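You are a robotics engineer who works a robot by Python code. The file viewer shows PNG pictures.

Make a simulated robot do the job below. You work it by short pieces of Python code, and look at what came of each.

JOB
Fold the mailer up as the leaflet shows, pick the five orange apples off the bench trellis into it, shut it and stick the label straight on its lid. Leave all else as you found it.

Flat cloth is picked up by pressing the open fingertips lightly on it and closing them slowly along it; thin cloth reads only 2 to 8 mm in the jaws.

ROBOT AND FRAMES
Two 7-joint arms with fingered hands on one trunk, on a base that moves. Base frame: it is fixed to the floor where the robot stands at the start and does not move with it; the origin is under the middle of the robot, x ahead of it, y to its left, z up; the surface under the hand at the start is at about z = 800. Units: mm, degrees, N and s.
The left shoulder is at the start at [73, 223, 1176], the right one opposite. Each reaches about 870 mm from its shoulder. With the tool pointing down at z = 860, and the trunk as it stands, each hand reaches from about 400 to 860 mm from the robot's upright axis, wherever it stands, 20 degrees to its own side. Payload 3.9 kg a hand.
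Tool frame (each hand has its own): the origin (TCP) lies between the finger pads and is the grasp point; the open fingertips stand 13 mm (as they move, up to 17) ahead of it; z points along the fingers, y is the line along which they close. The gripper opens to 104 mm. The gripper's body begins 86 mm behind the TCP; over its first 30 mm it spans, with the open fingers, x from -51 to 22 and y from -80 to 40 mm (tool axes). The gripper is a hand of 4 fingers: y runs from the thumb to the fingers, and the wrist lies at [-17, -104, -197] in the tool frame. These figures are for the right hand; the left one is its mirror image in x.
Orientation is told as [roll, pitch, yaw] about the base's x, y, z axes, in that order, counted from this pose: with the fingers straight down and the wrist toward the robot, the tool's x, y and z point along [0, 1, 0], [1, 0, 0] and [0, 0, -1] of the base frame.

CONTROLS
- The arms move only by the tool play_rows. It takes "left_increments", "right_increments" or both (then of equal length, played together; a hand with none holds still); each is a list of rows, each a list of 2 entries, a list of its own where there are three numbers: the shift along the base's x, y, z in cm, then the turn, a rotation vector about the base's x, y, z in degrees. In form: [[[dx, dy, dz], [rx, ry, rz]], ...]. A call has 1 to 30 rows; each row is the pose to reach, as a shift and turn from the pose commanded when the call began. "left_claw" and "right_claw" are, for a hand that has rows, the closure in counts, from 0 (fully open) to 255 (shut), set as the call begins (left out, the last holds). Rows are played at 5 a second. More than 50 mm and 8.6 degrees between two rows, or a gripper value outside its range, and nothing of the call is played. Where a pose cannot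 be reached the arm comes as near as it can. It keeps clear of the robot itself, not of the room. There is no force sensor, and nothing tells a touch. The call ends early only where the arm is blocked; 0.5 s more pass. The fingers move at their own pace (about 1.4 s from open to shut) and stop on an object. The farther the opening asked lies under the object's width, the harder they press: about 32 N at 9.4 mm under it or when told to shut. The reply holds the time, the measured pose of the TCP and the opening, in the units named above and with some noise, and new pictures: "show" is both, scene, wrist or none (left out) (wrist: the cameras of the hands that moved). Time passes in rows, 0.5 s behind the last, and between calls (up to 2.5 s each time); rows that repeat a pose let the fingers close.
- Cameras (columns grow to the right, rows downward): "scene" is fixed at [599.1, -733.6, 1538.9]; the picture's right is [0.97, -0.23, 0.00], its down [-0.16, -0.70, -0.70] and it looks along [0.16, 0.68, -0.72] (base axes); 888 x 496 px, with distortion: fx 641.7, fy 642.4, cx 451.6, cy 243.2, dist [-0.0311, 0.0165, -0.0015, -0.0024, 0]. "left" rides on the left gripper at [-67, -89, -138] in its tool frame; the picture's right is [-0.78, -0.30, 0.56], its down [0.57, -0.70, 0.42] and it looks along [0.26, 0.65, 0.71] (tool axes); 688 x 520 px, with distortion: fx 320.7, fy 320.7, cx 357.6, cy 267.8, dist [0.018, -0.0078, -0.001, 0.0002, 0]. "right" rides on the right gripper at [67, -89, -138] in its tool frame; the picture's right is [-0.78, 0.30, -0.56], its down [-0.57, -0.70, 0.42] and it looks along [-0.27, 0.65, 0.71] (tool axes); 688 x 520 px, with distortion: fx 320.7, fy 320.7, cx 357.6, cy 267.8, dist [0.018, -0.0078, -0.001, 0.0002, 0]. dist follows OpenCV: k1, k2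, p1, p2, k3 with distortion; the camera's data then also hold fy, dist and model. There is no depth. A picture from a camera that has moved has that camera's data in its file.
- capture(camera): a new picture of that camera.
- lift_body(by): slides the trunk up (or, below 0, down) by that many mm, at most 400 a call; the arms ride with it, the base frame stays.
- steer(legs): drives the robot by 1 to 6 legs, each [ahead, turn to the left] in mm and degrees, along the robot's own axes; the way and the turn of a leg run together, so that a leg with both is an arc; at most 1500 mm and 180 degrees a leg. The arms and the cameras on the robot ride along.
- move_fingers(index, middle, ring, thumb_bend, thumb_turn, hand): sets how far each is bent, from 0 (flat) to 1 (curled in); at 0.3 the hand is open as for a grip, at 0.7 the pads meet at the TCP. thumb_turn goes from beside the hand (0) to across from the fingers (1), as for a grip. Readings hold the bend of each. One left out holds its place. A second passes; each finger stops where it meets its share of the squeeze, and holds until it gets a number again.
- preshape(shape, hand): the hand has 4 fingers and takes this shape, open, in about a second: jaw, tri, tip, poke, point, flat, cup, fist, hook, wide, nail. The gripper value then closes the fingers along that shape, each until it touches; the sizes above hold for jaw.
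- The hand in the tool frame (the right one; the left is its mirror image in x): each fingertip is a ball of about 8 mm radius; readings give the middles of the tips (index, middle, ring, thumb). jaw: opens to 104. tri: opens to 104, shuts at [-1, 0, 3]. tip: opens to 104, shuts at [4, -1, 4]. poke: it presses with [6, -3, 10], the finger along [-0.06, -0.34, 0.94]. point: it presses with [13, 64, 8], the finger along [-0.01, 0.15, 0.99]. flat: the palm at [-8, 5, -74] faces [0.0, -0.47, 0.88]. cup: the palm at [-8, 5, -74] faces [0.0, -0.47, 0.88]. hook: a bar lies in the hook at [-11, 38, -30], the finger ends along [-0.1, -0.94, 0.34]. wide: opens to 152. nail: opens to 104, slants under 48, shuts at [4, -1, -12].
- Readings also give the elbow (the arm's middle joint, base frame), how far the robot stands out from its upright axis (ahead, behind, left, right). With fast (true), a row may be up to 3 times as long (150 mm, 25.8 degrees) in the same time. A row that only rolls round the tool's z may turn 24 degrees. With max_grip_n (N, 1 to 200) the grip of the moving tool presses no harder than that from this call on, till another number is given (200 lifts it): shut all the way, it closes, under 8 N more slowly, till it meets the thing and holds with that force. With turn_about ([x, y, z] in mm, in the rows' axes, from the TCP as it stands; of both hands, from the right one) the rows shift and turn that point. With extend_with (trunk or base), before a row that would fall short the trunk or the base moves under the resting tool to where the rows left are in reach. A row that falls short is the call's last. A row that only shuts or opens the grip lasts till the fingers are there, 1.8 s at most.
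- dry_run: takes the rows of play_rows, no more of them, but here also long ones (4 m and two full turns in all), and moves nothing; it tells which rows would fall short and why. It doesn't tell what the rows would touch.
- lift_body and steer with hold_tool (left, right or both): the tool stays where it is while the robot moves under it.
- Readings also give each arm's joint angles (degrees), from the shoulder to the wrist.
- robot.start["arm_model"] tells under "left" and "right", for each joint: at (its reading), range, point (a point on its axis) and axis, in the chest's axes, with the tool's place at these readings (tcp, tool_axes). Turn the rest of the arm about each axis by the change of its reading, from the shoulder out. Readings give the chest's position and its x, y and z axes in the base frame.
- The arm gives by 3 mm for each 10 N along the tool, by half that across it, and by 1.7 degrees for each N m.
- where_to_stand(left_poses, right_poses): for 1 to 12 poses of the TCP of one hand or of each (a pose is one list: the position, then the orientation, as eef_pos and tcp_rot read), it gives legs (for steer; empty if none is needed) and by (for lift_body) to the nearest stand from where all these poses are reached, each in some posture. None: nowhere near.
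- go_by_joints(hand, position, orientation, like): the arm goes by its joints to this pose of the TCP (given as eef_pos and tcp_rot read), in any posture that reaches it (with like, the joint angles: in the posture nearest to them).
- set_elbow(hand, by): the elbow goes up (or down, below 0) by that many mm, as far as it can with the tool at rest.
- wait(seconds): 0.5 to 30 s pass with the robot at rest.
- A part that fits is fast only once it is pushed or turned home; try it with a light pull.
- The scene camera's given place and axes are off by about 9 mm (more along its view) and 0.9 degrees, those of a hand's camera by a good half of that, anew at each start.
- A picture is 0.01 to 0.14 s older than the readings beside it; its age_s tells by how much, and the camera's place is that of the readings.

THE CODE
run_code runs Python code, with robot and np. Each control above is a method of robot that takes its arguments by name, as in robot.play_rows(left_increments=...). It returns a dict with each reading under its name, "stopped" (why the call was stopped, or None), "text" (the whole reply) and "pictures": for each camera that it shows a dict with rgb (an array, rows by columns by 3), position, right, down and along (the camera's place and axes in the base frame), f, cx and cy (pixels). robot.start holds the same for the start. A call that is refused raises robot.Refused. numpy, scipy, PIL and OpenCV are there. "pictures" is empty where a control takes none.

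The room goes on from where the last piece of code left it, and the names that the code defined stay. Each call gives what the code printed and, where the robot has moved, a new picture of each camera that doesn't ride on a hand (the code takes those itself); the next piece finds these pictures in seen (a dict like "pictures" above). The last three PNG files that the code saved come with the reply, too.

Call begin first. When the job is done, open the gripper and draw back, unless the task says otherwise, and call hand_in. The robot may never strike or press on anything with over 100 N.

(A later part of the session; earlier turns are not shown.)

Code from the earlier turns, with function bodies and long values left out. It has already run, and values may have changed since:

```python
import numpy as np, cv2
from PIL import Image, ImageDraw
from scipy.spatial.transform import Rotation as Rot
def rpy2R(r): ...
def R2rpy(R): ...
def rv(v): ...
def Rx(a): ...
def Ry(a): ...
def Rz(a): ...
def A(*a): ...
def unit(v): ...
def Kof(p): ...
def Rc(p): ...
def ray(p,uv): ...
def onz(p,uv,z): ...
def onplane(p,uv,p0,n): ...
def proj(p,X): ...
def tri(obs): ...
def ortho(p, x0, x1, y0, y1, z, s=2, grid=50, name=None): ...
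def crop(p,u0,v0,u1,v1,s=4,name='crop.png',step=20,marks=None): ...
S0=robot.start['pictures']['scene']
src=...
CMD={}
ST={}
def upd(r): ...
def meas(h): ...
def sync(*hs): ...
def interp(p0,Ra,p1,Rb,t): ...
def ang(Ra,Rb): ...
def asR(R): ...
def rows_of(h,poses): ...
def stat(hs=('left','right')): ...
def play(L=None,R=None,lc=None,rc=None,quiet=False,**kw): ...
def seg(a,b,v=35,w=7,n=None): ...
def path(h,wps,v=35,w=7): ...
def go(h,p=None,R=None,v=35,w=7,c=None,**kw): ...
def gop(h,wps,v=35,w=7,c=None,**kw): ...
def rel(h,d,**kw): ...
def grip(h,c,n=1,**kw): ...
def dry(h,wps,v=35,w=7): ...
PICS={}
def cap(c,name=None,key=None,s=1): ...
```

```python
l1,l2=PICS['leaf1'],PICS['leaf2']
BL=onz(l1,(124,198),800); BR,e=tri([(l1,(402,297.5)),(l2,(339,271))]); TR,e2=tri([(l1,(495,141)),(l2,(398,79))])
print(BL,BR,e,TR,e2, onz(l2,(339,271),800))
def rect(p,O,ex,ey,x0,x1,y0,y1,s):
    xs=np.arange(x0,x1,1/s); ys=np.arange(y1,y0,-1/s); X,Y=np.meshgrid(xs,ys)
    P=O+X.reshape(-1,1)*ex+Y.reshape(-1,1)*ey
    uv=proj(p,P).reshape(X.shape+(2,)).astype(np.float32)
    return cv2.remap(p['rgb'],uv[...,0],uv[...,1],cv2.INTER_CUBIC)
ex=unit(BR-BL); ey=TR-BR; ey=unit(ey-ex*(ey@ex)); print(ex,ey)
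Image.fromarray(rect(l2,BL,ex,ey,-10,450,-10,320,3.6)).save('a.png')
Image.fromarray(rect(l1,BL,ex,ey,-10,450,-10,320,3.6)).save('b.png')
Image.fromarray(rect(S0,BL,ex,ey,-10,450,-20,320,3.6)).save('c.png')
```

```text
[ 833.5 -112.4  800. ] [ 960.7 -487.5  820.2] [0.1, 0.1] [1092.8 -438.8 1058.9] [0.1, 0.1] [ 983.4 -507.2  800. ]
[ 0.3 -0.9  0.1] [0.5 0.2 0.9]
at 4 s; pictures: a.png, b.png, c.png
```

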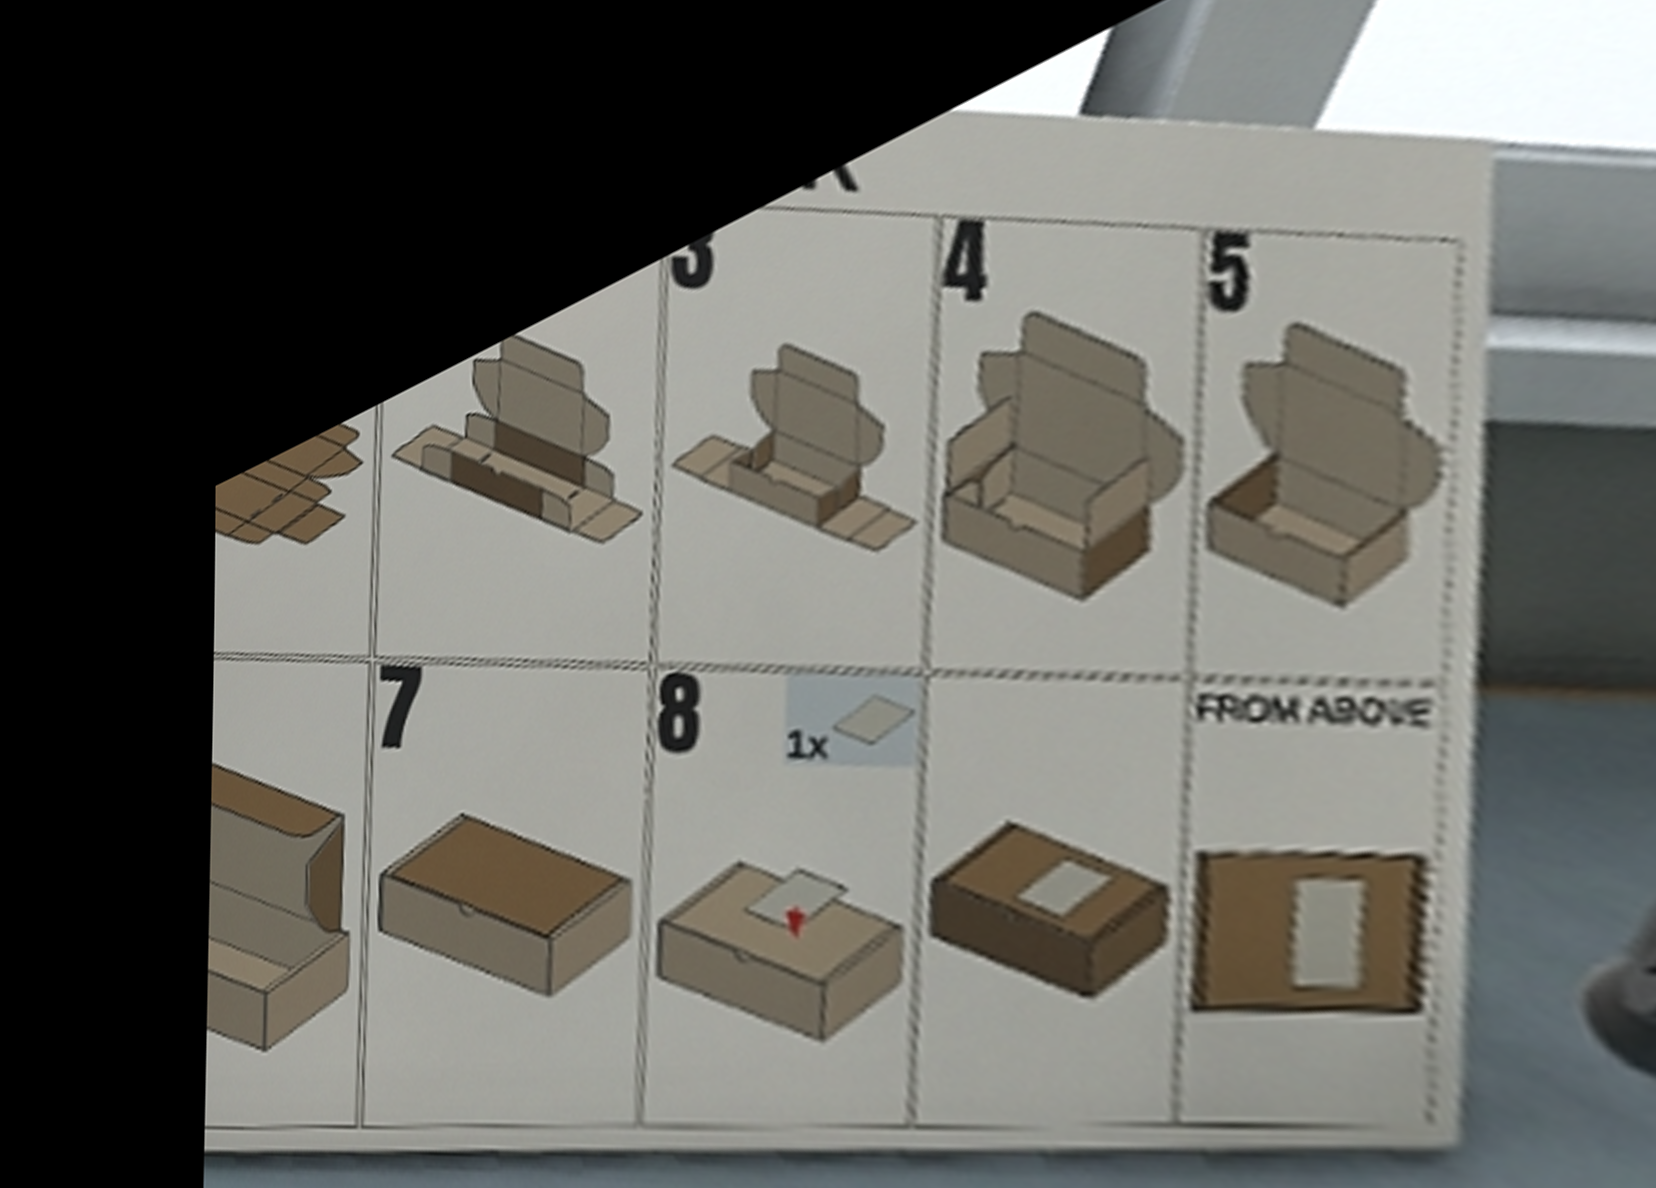

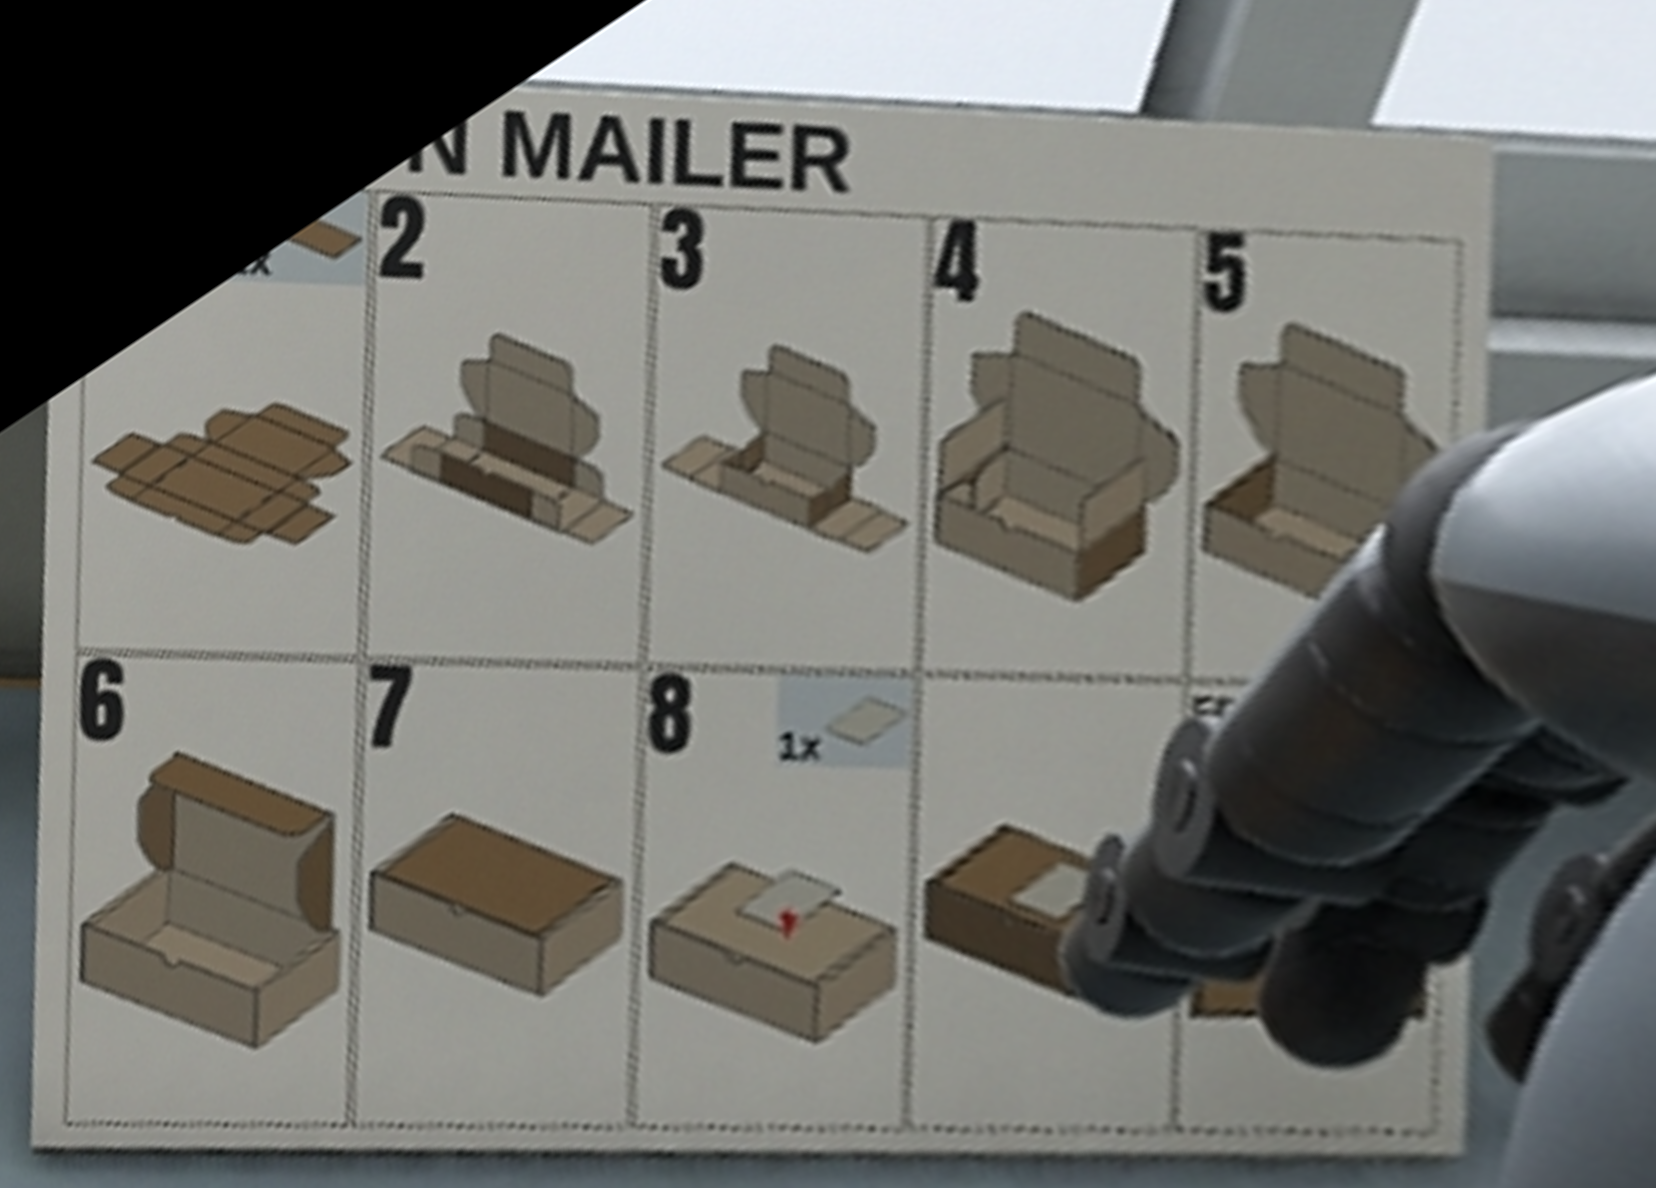

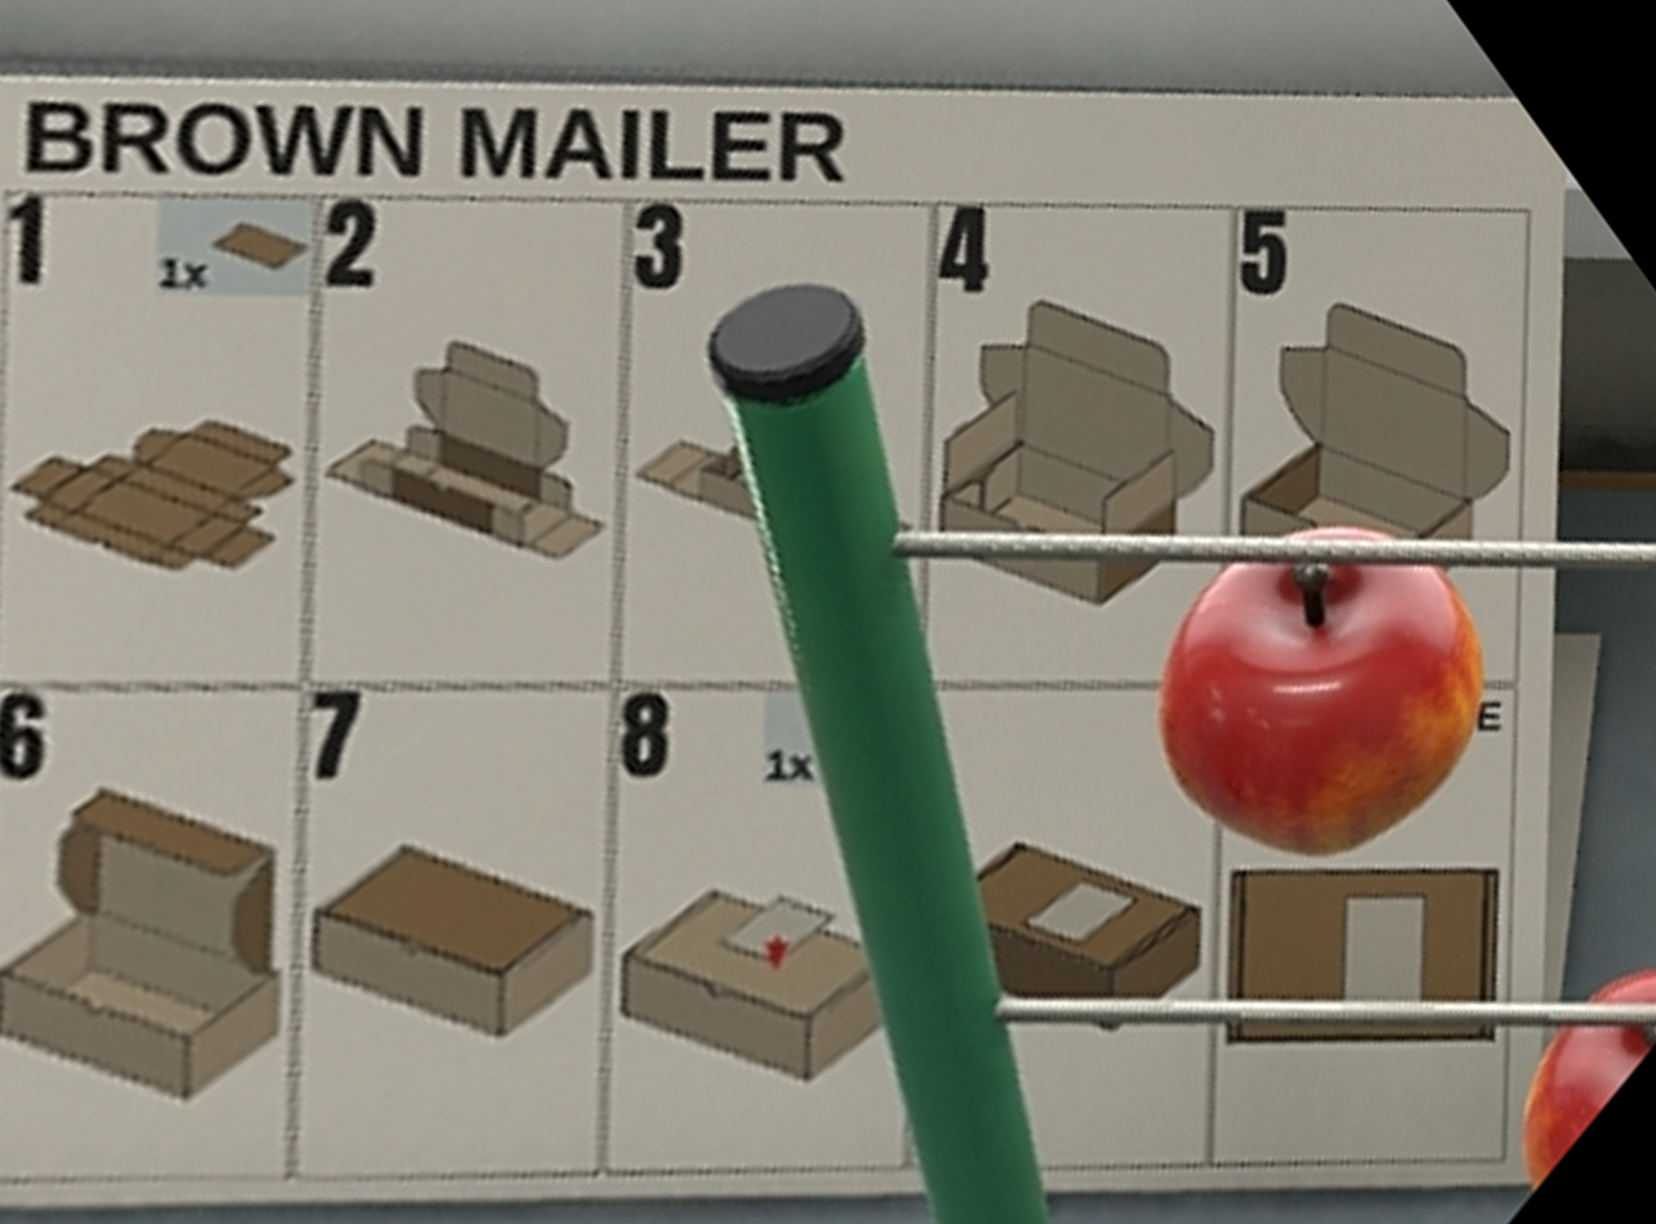

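```python
print(onz(l1,(522,393),800), onz(l2,(336,350),800), onz(l2,(556,429),800))
go('right',[600,-360,1050],[0,-25,-25])
print(dry('right',[([520,-620,1050],[0,-35,-25])]))
go('right',[520,-620,1050],[0,-35,-25])
p=cap('right','r.png',key='tr1',s=2)
```

```text
[ 968.7 -825.4  800. ] [ 834.7 -471.   800. ] [  730.4 -1029.4   800. ]
  R p=[ 600.1 -359.8 1049.9] rpy=[  0.2 -25.3 -25.2] err=[ 0.1  0.2 -0.1] aerr=0.4 gap=103.8 j=[18, 21, 1, 121, -9, -84, 30] t=5.4
every row is in reach
right fingertips at the last pose, as now bent (base frame): [[571.0, -630.0, 1081.0], [562.0, -651.0, 1081.0], [550.0, -672.0, 1084.0], [476.0, -599.0, 1015.0]]
  R p=[ 518.4 -621.2 1049.8] rpy=[  0.1 -35.3 -25.3] err=[-1.6 -1.2 -0.2] aerr=0.4 gap=103.8 j=[2, 32, 37, 114, 26, -59, 6] t=7.5
at 8 s; pictures: scene, r.png
```

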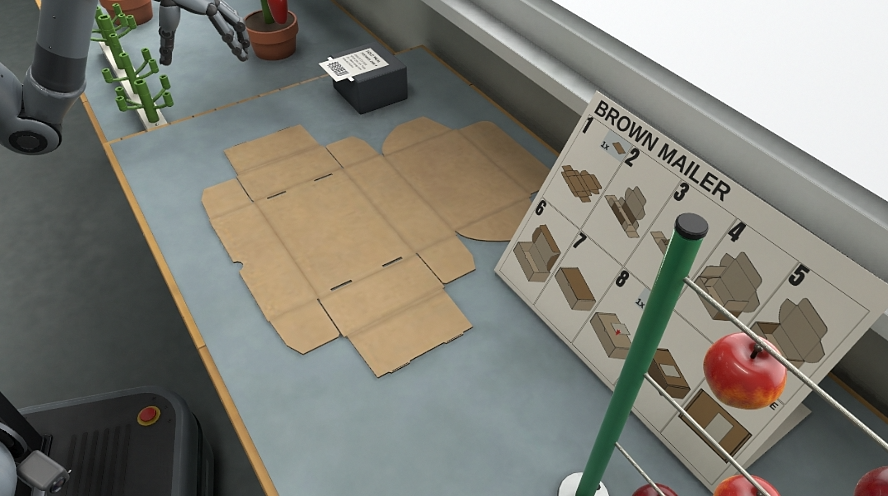

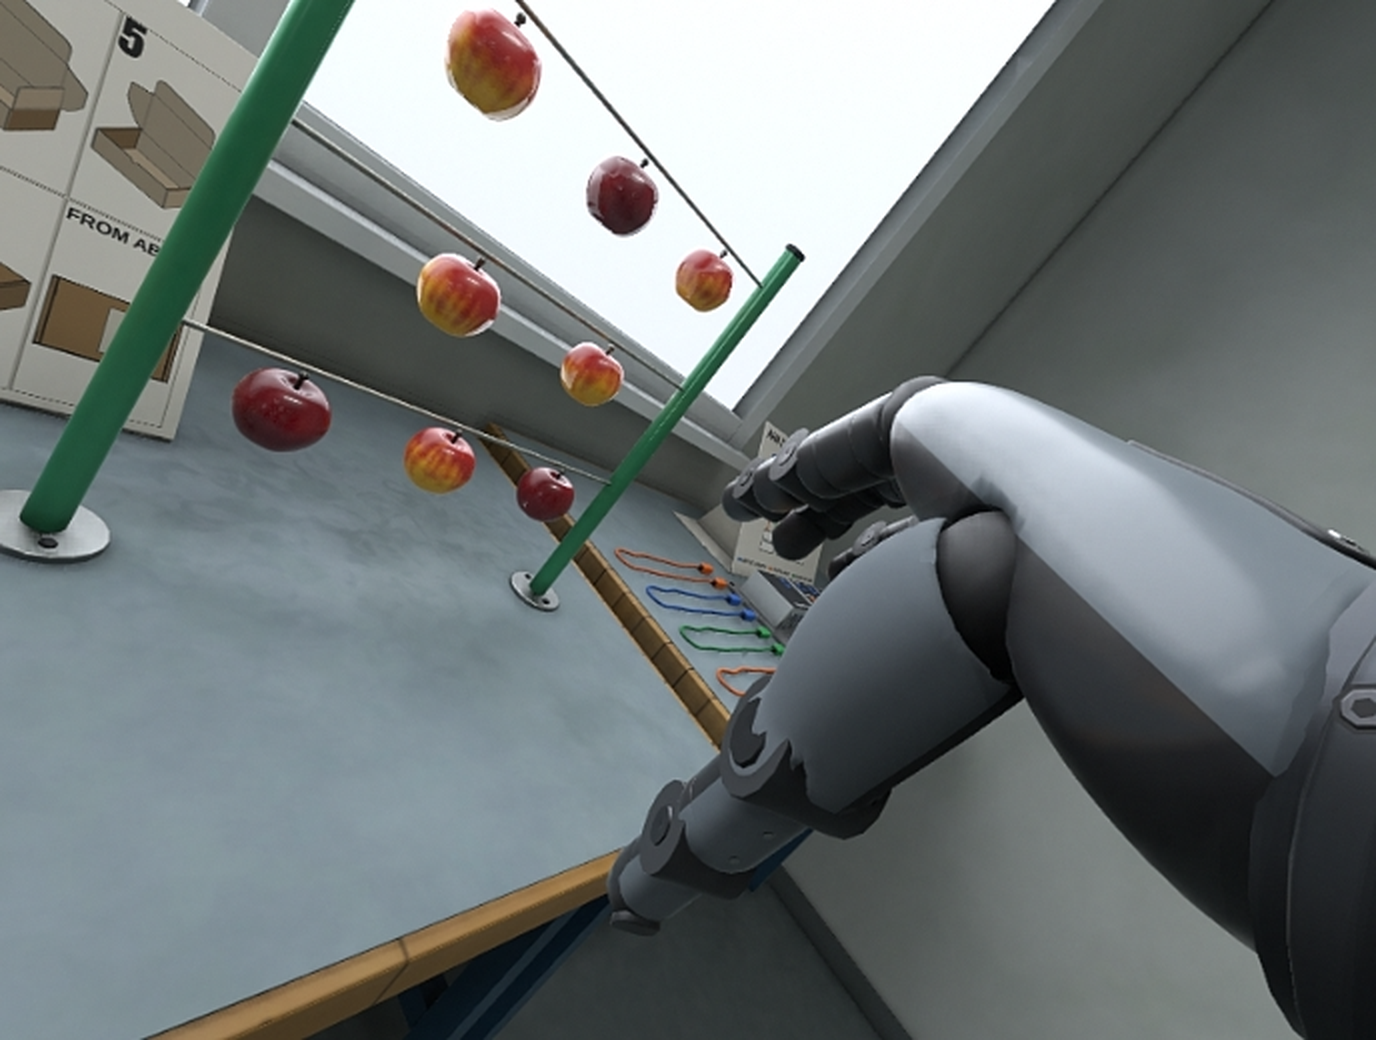

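```python
gop('right',[([520,-400,1050],[0,-20,-10]),([520,-120,1000],[0,0,10])])
CAL=[]
CAL.append(('right',cap('right','r.png')))
go('left',[520,200,1000],[0,0,20])
CAL.append(('left',cap('left','l.png')))
```

```text
  R p=[ 520.8 -119.  1000.3] rpy=[-0.2 -0.3  9.9] err=[0.8 1.  0.3] aerr=0.4 gap=103.8 j=[27, 25, -23, 130, 20, -106, 35] t=11.2
  L p=[ 519.8  200.6 1000.2] rpy=[-0.1  0.1 19.9] err=[-0.2  0.6  0.2] aerr=0.2 gap=103.9 j=[23, 7, -14, 126, -11, -115, 33] t=12.6
at 13 s; pictures: scene, r.png, l.png
```

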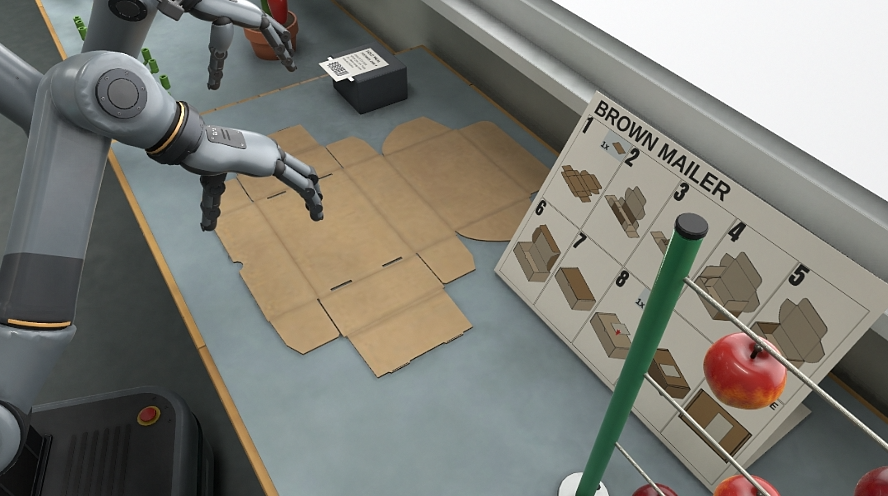

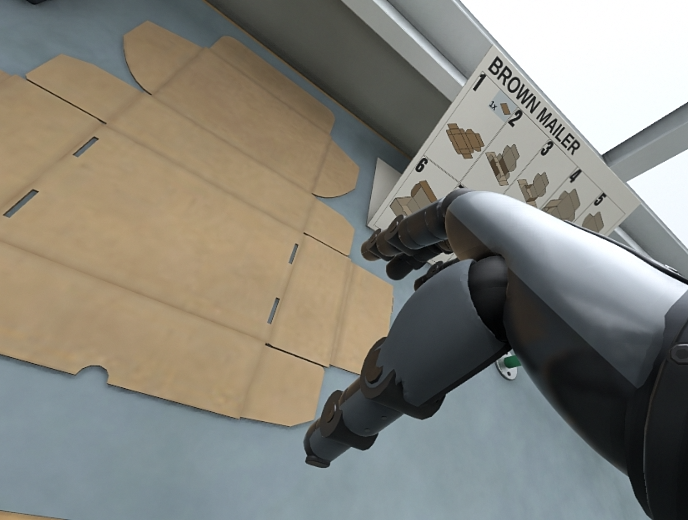

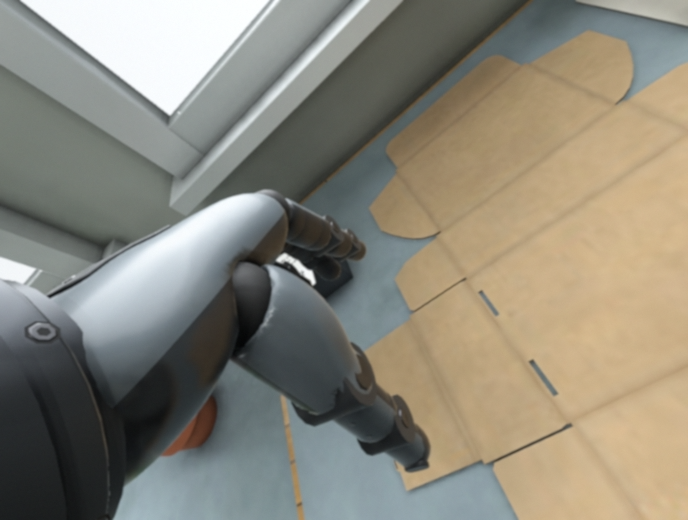

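```python
Sx=seen['scene']
for z in (100,200,300,400):
    print(z,[onz(Sx,q,z) for q in [(148,413),(190,440),(160,390),(213,480),(20,405)]])
go('right',[470,-200,1020],[0,30,0])
cap('right','r.png',s=1.5);
```

```text
100 [array([ 46. , 227.8, 100. ]), array([151.9, 128.7, 100. ]), array([ 70.3, 289.9, 100. ]), array([208.3,  13.1, 100. ]), array([-272.8,  323.6,  100. ])]
200 [array([ 84.4, 161. , 200. ]), array([183. ,  68.8, 200. ]), array([107. , 218.7, 200. ]), array([235.5, -38.8, 200. ]), array([-212.2,  250.2,  200. ])]
300 [array([122.8,  94.1, 300. ]), array([214.1,   8.9, 300. ]), array([143.8, 147.6, 300. ]), array([262.6, -90.7, 300. ]), array([-151.6,  176.7,  300. ])]
400 [array([161.3,  27.3, 400. ]), array([245.1, -51.1, 400. ]), array([180.5,  76.5, 400. ]), array([ 289.8, -142.6,  400. ]), array([-91. , 103.2, 400. ])]
  R p=[ 470.7 -199.9 1019.9] rpy=[-0.3 29.9  0. ] err=[ 0.7  0.1 -0.1] aerr=0.3 gap=103.8 j=[40, 55, -22, 124, 73, -116, 58] t=14.1
at 14 s; pictures: scene, r.png
```

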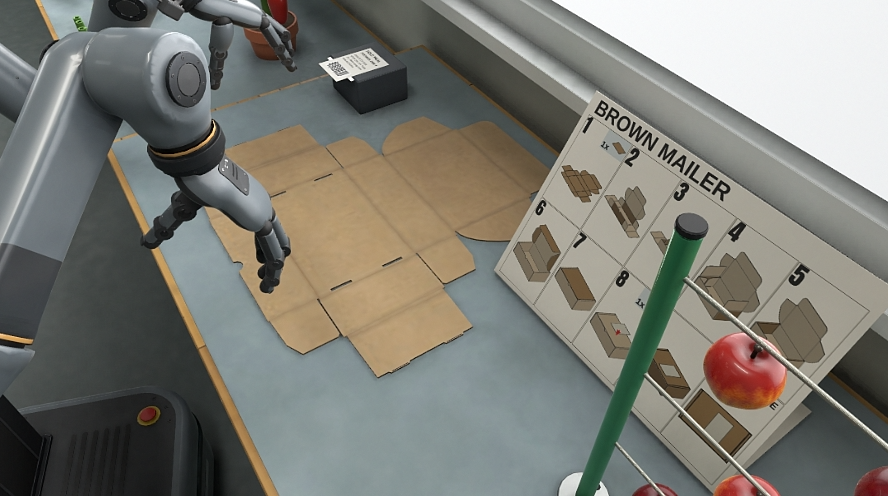

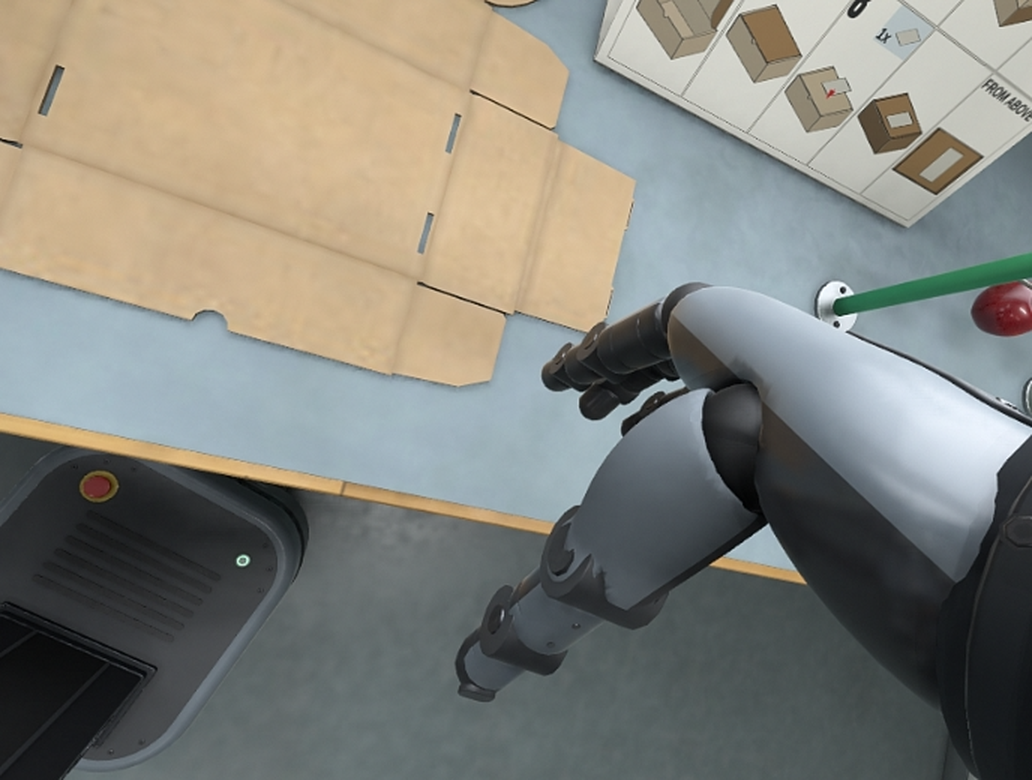

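```python
CAL.append(('right',PICS['right']))
play(L=path('left',[([480,230,1030],[0,0,0])]),R=path('right',[([480,-230,1030],[0,0,0])]))
r=upd(robot.steer(legs=[[0,-70],[169,0],[0,90]])); print(r['text']); sync()
```

```text
!! STOP: None | ["left hand out of reach, approached as far as the arm can: row 2 (row 2: the arm would meet the robot's body; short by 4.0 mm and 1.0 degrees)", "left joints allow a turn about the tool's z of: [0.0, 0.0]", "right joints allow a turn about the tool's z of: [150.0, -210.0]"]
  L p=[ 494.7  216.9 1017.7] rpy=[ 0.  -0.3  8.1] err=[0. 0. 0.] aerr=0.0 gap=103.9 j=[23, -10, -2, 130, -19, -115, 4] t=14.9
  R p=[ 474.  -212.3 1024.1] rpy=[-0.2 17.9  0.2] err=[0. 0. 0.] aerr=0.0 gap=103.8 j=[35, 67, -21, 133, 70, -102, 58] t=14.9
t: 23.3
left_eef_pos: [444.7, 220.1, 1018.1]
left_tcp_rot: [0.0, 0.0, 28.9]
left_finger_gap: 103.9
left_shape: jaw
left_bend: [0.3, 0.3, 0.3, 0.3, 0.98]
left_fingertips: [[-11.9, 58.7, 3.4], [10.5, 60.3, 4.6], [34.8, 58.6, 0.1], [0.0, -60.2, 1.0]]
left_joint angles: [23.6, -9.4, -2.1, 130.0, -19.4, -115.3, 3.9]
left_elbow: [198.0, 69.7, 923.5]
right_eef_pos: [578.5, -186.5, 1024.1]
right_tcp_rot: [0.0, 18.0, 21.0]
right_finger_gap: 103.8
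right_shape: jaw
right_bend: [0.3, 0.3, 0.3, 0.3, 0.98]
right_fingertips: [[12.0, 59.1, 3.4], [-10.9, 60.2, 3.9], [-35.2, 59.5, 0.0], [-0.3, -59.3, 0.9]]
right_joint angles: [35.4, 66.8, -21.3, 133.1, 69.8, -101.8, 58.4]
right_elbow: [426.6, -520.0, 1107.2]
trunk travel left (down, up): [-628.0, 312.0]
robot x, y, heading: [57.3, -154.9, 20.7]
stands out: [570.0, 243.0, 292.0, 544.0]
chest position: [59.5, -158.1, 1175.3]
chest axes: [[0.9347, 0.3555, -0.0001], [-0.3555, 0.9347, 0.0003], [0.0002, -0.0003, 1.0]]
at 23 s; pictures: scene
```

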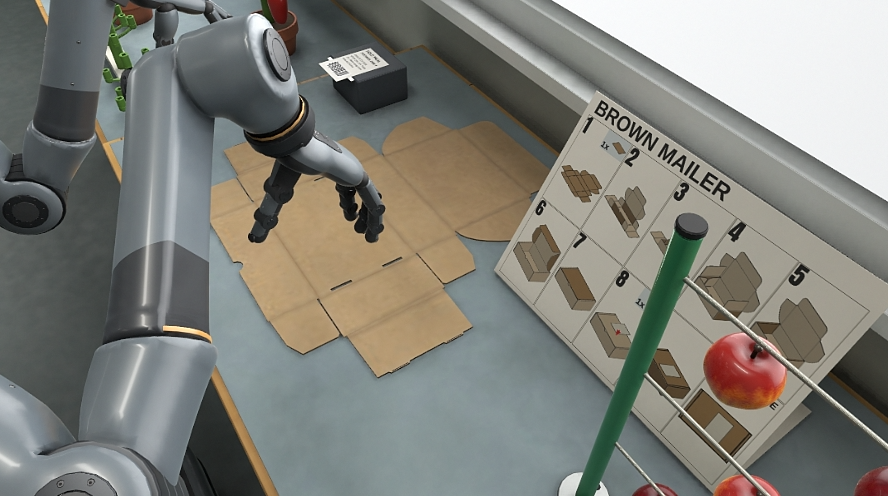

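```python
src = r'''
TH=20.0; RT=Rz(TH)   # bench frame -> base frame
class Stop(Exception): pass
def meas(h): return RT.T@np.array(ST[h+'_eef_pos'],float), RT.T@rpy2R(ST[h+'_tcp_rot'])
def rows_of(h,poses):
    p0,Ra=CMD[h]
    return [[list(map(float,RT@(p-p0)/10)),list(map(float,RT@Rot.from_matrix(R@Ra.T).as_rotvec(degrees=True)))] for p,R in poses]
def stat(hs=('left','right')):
    for h in hs:
        p,R=meas(h); e=p-CMD[h][0]
        print(f"  {h[0].upper()} p={p} rpy={R2rpy(R)} err={e} aerr={ang(R,CMD[h][1]):.1f} gap={ST[h+'_finger_gap']} j={np.round(ST[h+'_joint angles']).astype(int).tolist()} elb={np.round(RT.T@ST[h+'_elbow']).astype(int).tolist()} t={ST['t']}")
def extra(r): return [l for l in r['text'].split('\n') if not l.startswith(('left_','right_','chest','stands','trunk t','robot x','t:'))]
def play(L=None,R=None,lc=None,rc=None,quiet=False,soft=False,**kw):
    P={h:v for h,v in (('left',L),('right',R)) if v is not None}
    n=max(len(v) for v in P.values())
    for h in P: P[h]=list(P[h])+[P[h][-1]]*(n-len(P[h]))
    for i in range(0,n,30):
        a={h+'_increments':rows_of(h,P[h][i:i+30]) for h in P}
        if lc is not None and i==0: a['left_claw']=int(lc)
        if rc is not None and i==0: a['right_claw']=int(rc)
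        r=upd(robot.play_rows(**a,**kw))
        if r['stopped'] or 'short' in r['text']:
            print('!! STOP:',r['stopped'],'|',extra(r))
            sync(*P); stat(P)
            if soft: return False
            raise Stop()
        if extra(r): print('   note:',extra(r))
        for h in P: CMD[h]=P[h][min(i+29,n-1)]
    if not quiet: stat(P)
    return True
def both(lw,rw,v=35,w=7,**kw):
    # waypoint lists of equal length, played in step
    a,b=CMD['left'],CMD['right']; L=[];R=[]
    for x,y in zip(lw,rw):
        x=(np.array(x[0],float) if x[0] is not None else a[0], asR(x[1]) if x[1] is not None else a[1])
        y=(np.array(y[0],float) if y[0] is not None else b[0], asR(y[1]) if y[1] is not None else b[1])
        n=max(len(seg(a,x,v,w)),len(seg(b,y,v,w))); L+=seg(a,x,n=n); R+=seg(b,y,n=n); a,b=x,y
    return play(L=L,R=R,**kw)
def toT(p):
    q=dict(p)
    for k in ('position','right','down','along'): q[k]=RT.T@np.array(p[k],float)
    return q
def lift(by,**kw):
    z0={h:meas(h) for h in CMD}
    r=upd(robot.lift_body(by=by,**kw))
    if extra(r) or r['stopped']: print(r['stopped'],extra(r))
    for h in CMD:
        if kw.get('hold_tool') not in (h,'both'): sync(h)
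def jgo(h,p,R,like=None):
    R=asR(R); k={} if like is None else {'like':[float(x) for x in like]}
    r=upd(robot.go_by_joints(hand=h,position=list(map(float,RT@np.array(p,float))),orientation=list(map(float,R2rpy(RT@R))),**k))
    if extra(r) or r['stopped']: print(r['stopped'],extra(r))
    CMD[h]=(np.array(p,float),R)
    if r['stopped']: sync(h); raise Stop()
    stat([h])
def elbow(h,by):
    r=upd(robot.set_elbow(hand=h,by=by))
    if extra(r) or r['stopped']: print(r['stopped'],extra(r))
    stat([h])
def fing(h,**k):
    r=upd(robot.move_fingers(hand=h,**k))
    if extra(r) or r['stopped']: print(r['stopped'],extra(r))
def shape(h,s):
    r=upd(robot.preshape(shape=s,hand=h))
    if extra(r) or r['stopped']: print(r['stopped'],extra(r))
def tips(h):
    p,R=meas(h); return p+np.array(ST[h+'_fingertips'],float)@R.T
def robpose():
    c=RT.T@np.array(ST['chest position']); a=np.array(ST['chest axes'])[0]
    return c, np.degrees(np.arctan2(a[1],a[0]))-TH
'''
open('h3.py','w').write(src); exec(src)
sync(); stat(); print(robpose())
lift(100)
YC=-169
both([([540,YC+200,1020],[0,0,0])],[([540,YC-200,1020],[0,0,0])])
CAL.append(('left',cap('left','l.png')));CAL.append(('right',cap('right','r.png')))
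```

```text
L p=[ 493.2   54.7 1018.1] rpy=[0.  0.  8.9] err=[0. 0. 0.] aerr=0.0 gap=103.9 j=[24, -9, -2, 130, -19, -115, 4] elb=[210, -2, 923] t=23.3
  R p=[ 479.8 -373.1 1024.1] rpy=[-0. 18.  1.] err=[0. 0. 0.] aerr=0.0 gap=103.8 j=[35, 67, -21, 133, 70, -102, 58] elb=[223, -635, 1107] t=23.3
(array([   1.8, -168.9, 1175.3]), np.float64(0.8236082144521895))
   note: ["left joints allow a turn about the tool's z of: [230.0, -60.0]", "right joints allow a turn about the tool's z of: [100.0, -230.0]"]
  L p=[ 541.2   31.  1019.7] rpy=[0.1 0.1 0.2] err=[ 1.2 -0.  -0.3] aerr=0.2 gap=103.9 j=[13, 11, -13, 122, 2, -96, 19] elb=[167, 100, 1003] t=26.5
  R p=[ 539.7 -368.3 1021.4] rpy=[-0.  -0.2  0. ] err=[-0.3  0.7  1.4] aerr=0.2 gap=103.9 j=[24, 63, -36, 130, 33, -77, 60] elb=[193, -630, 1158] t=26.5
at 27 s; pictures: scene, l.png, r.png
```

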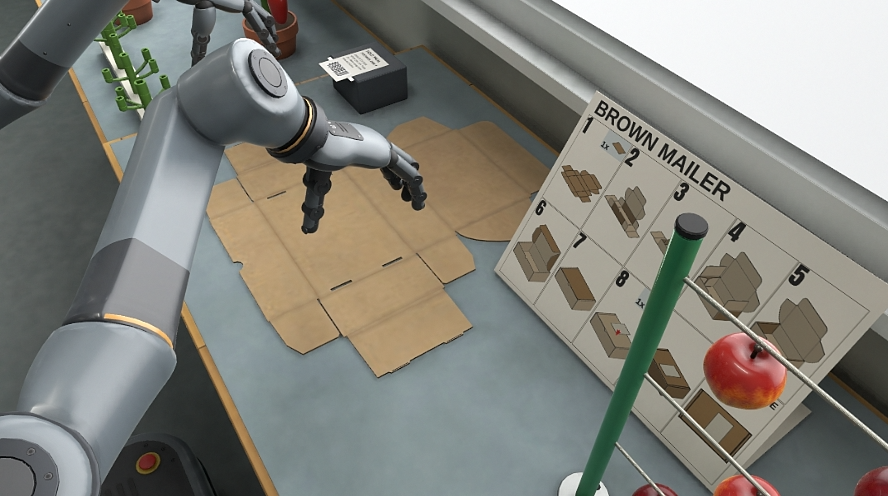

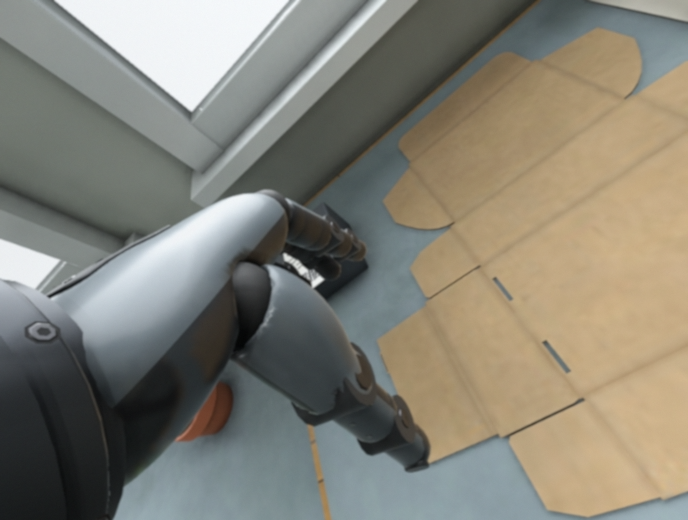

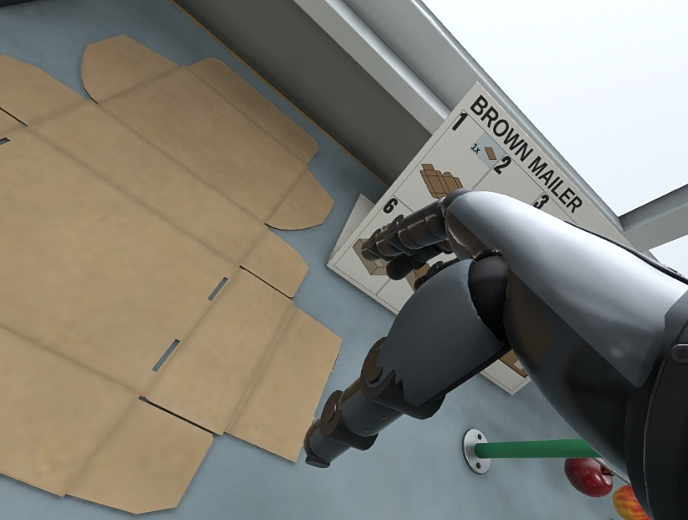

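```python
def extra(r): return [l for l in r['text'].split('\n') if not l.startswith(('left_','right_','chest','stands','trunk t','robot x','t:','left joints allow','right joints allow'))]
def mir(p,r,yc=None):
    yc=YC if yc is None else yc
    return ([p[0],2*yc-p[1],p[2]],[-r[0],r[1],-r[2]])
views=[([560,YC-170,930],[0,0,35]),([520,YC-220,900],[0,-20,25]),([600,YC-170,950],[20,10,10]),([600,YC-200,920],[-15,10,60]),([520,YC-200,980],[15,-10,-10])]
for p,r in views:
    try:
        both([mir(p,r)],[(p,r)],quiet=True)
    except Stop: pass
    robot.wait(seconds=0.5)
    CAL.append(('left',cap('left')));CAL.append(('right',cap('right')))
ims=[c[1]['rgb'] for c in CAL[-10:]]
Image.fromarray(np.vstack([np.hstack(ims[0::2]),np.hstack(ims[1::2])])).resize((1720,520)).save('a.png')
ortho(toT(CAL[-1][1]),380,1020,-520,180,802,s=2,name='b.png');
```

```text
at 42 s; pictures: scene, a.png, b.png
```

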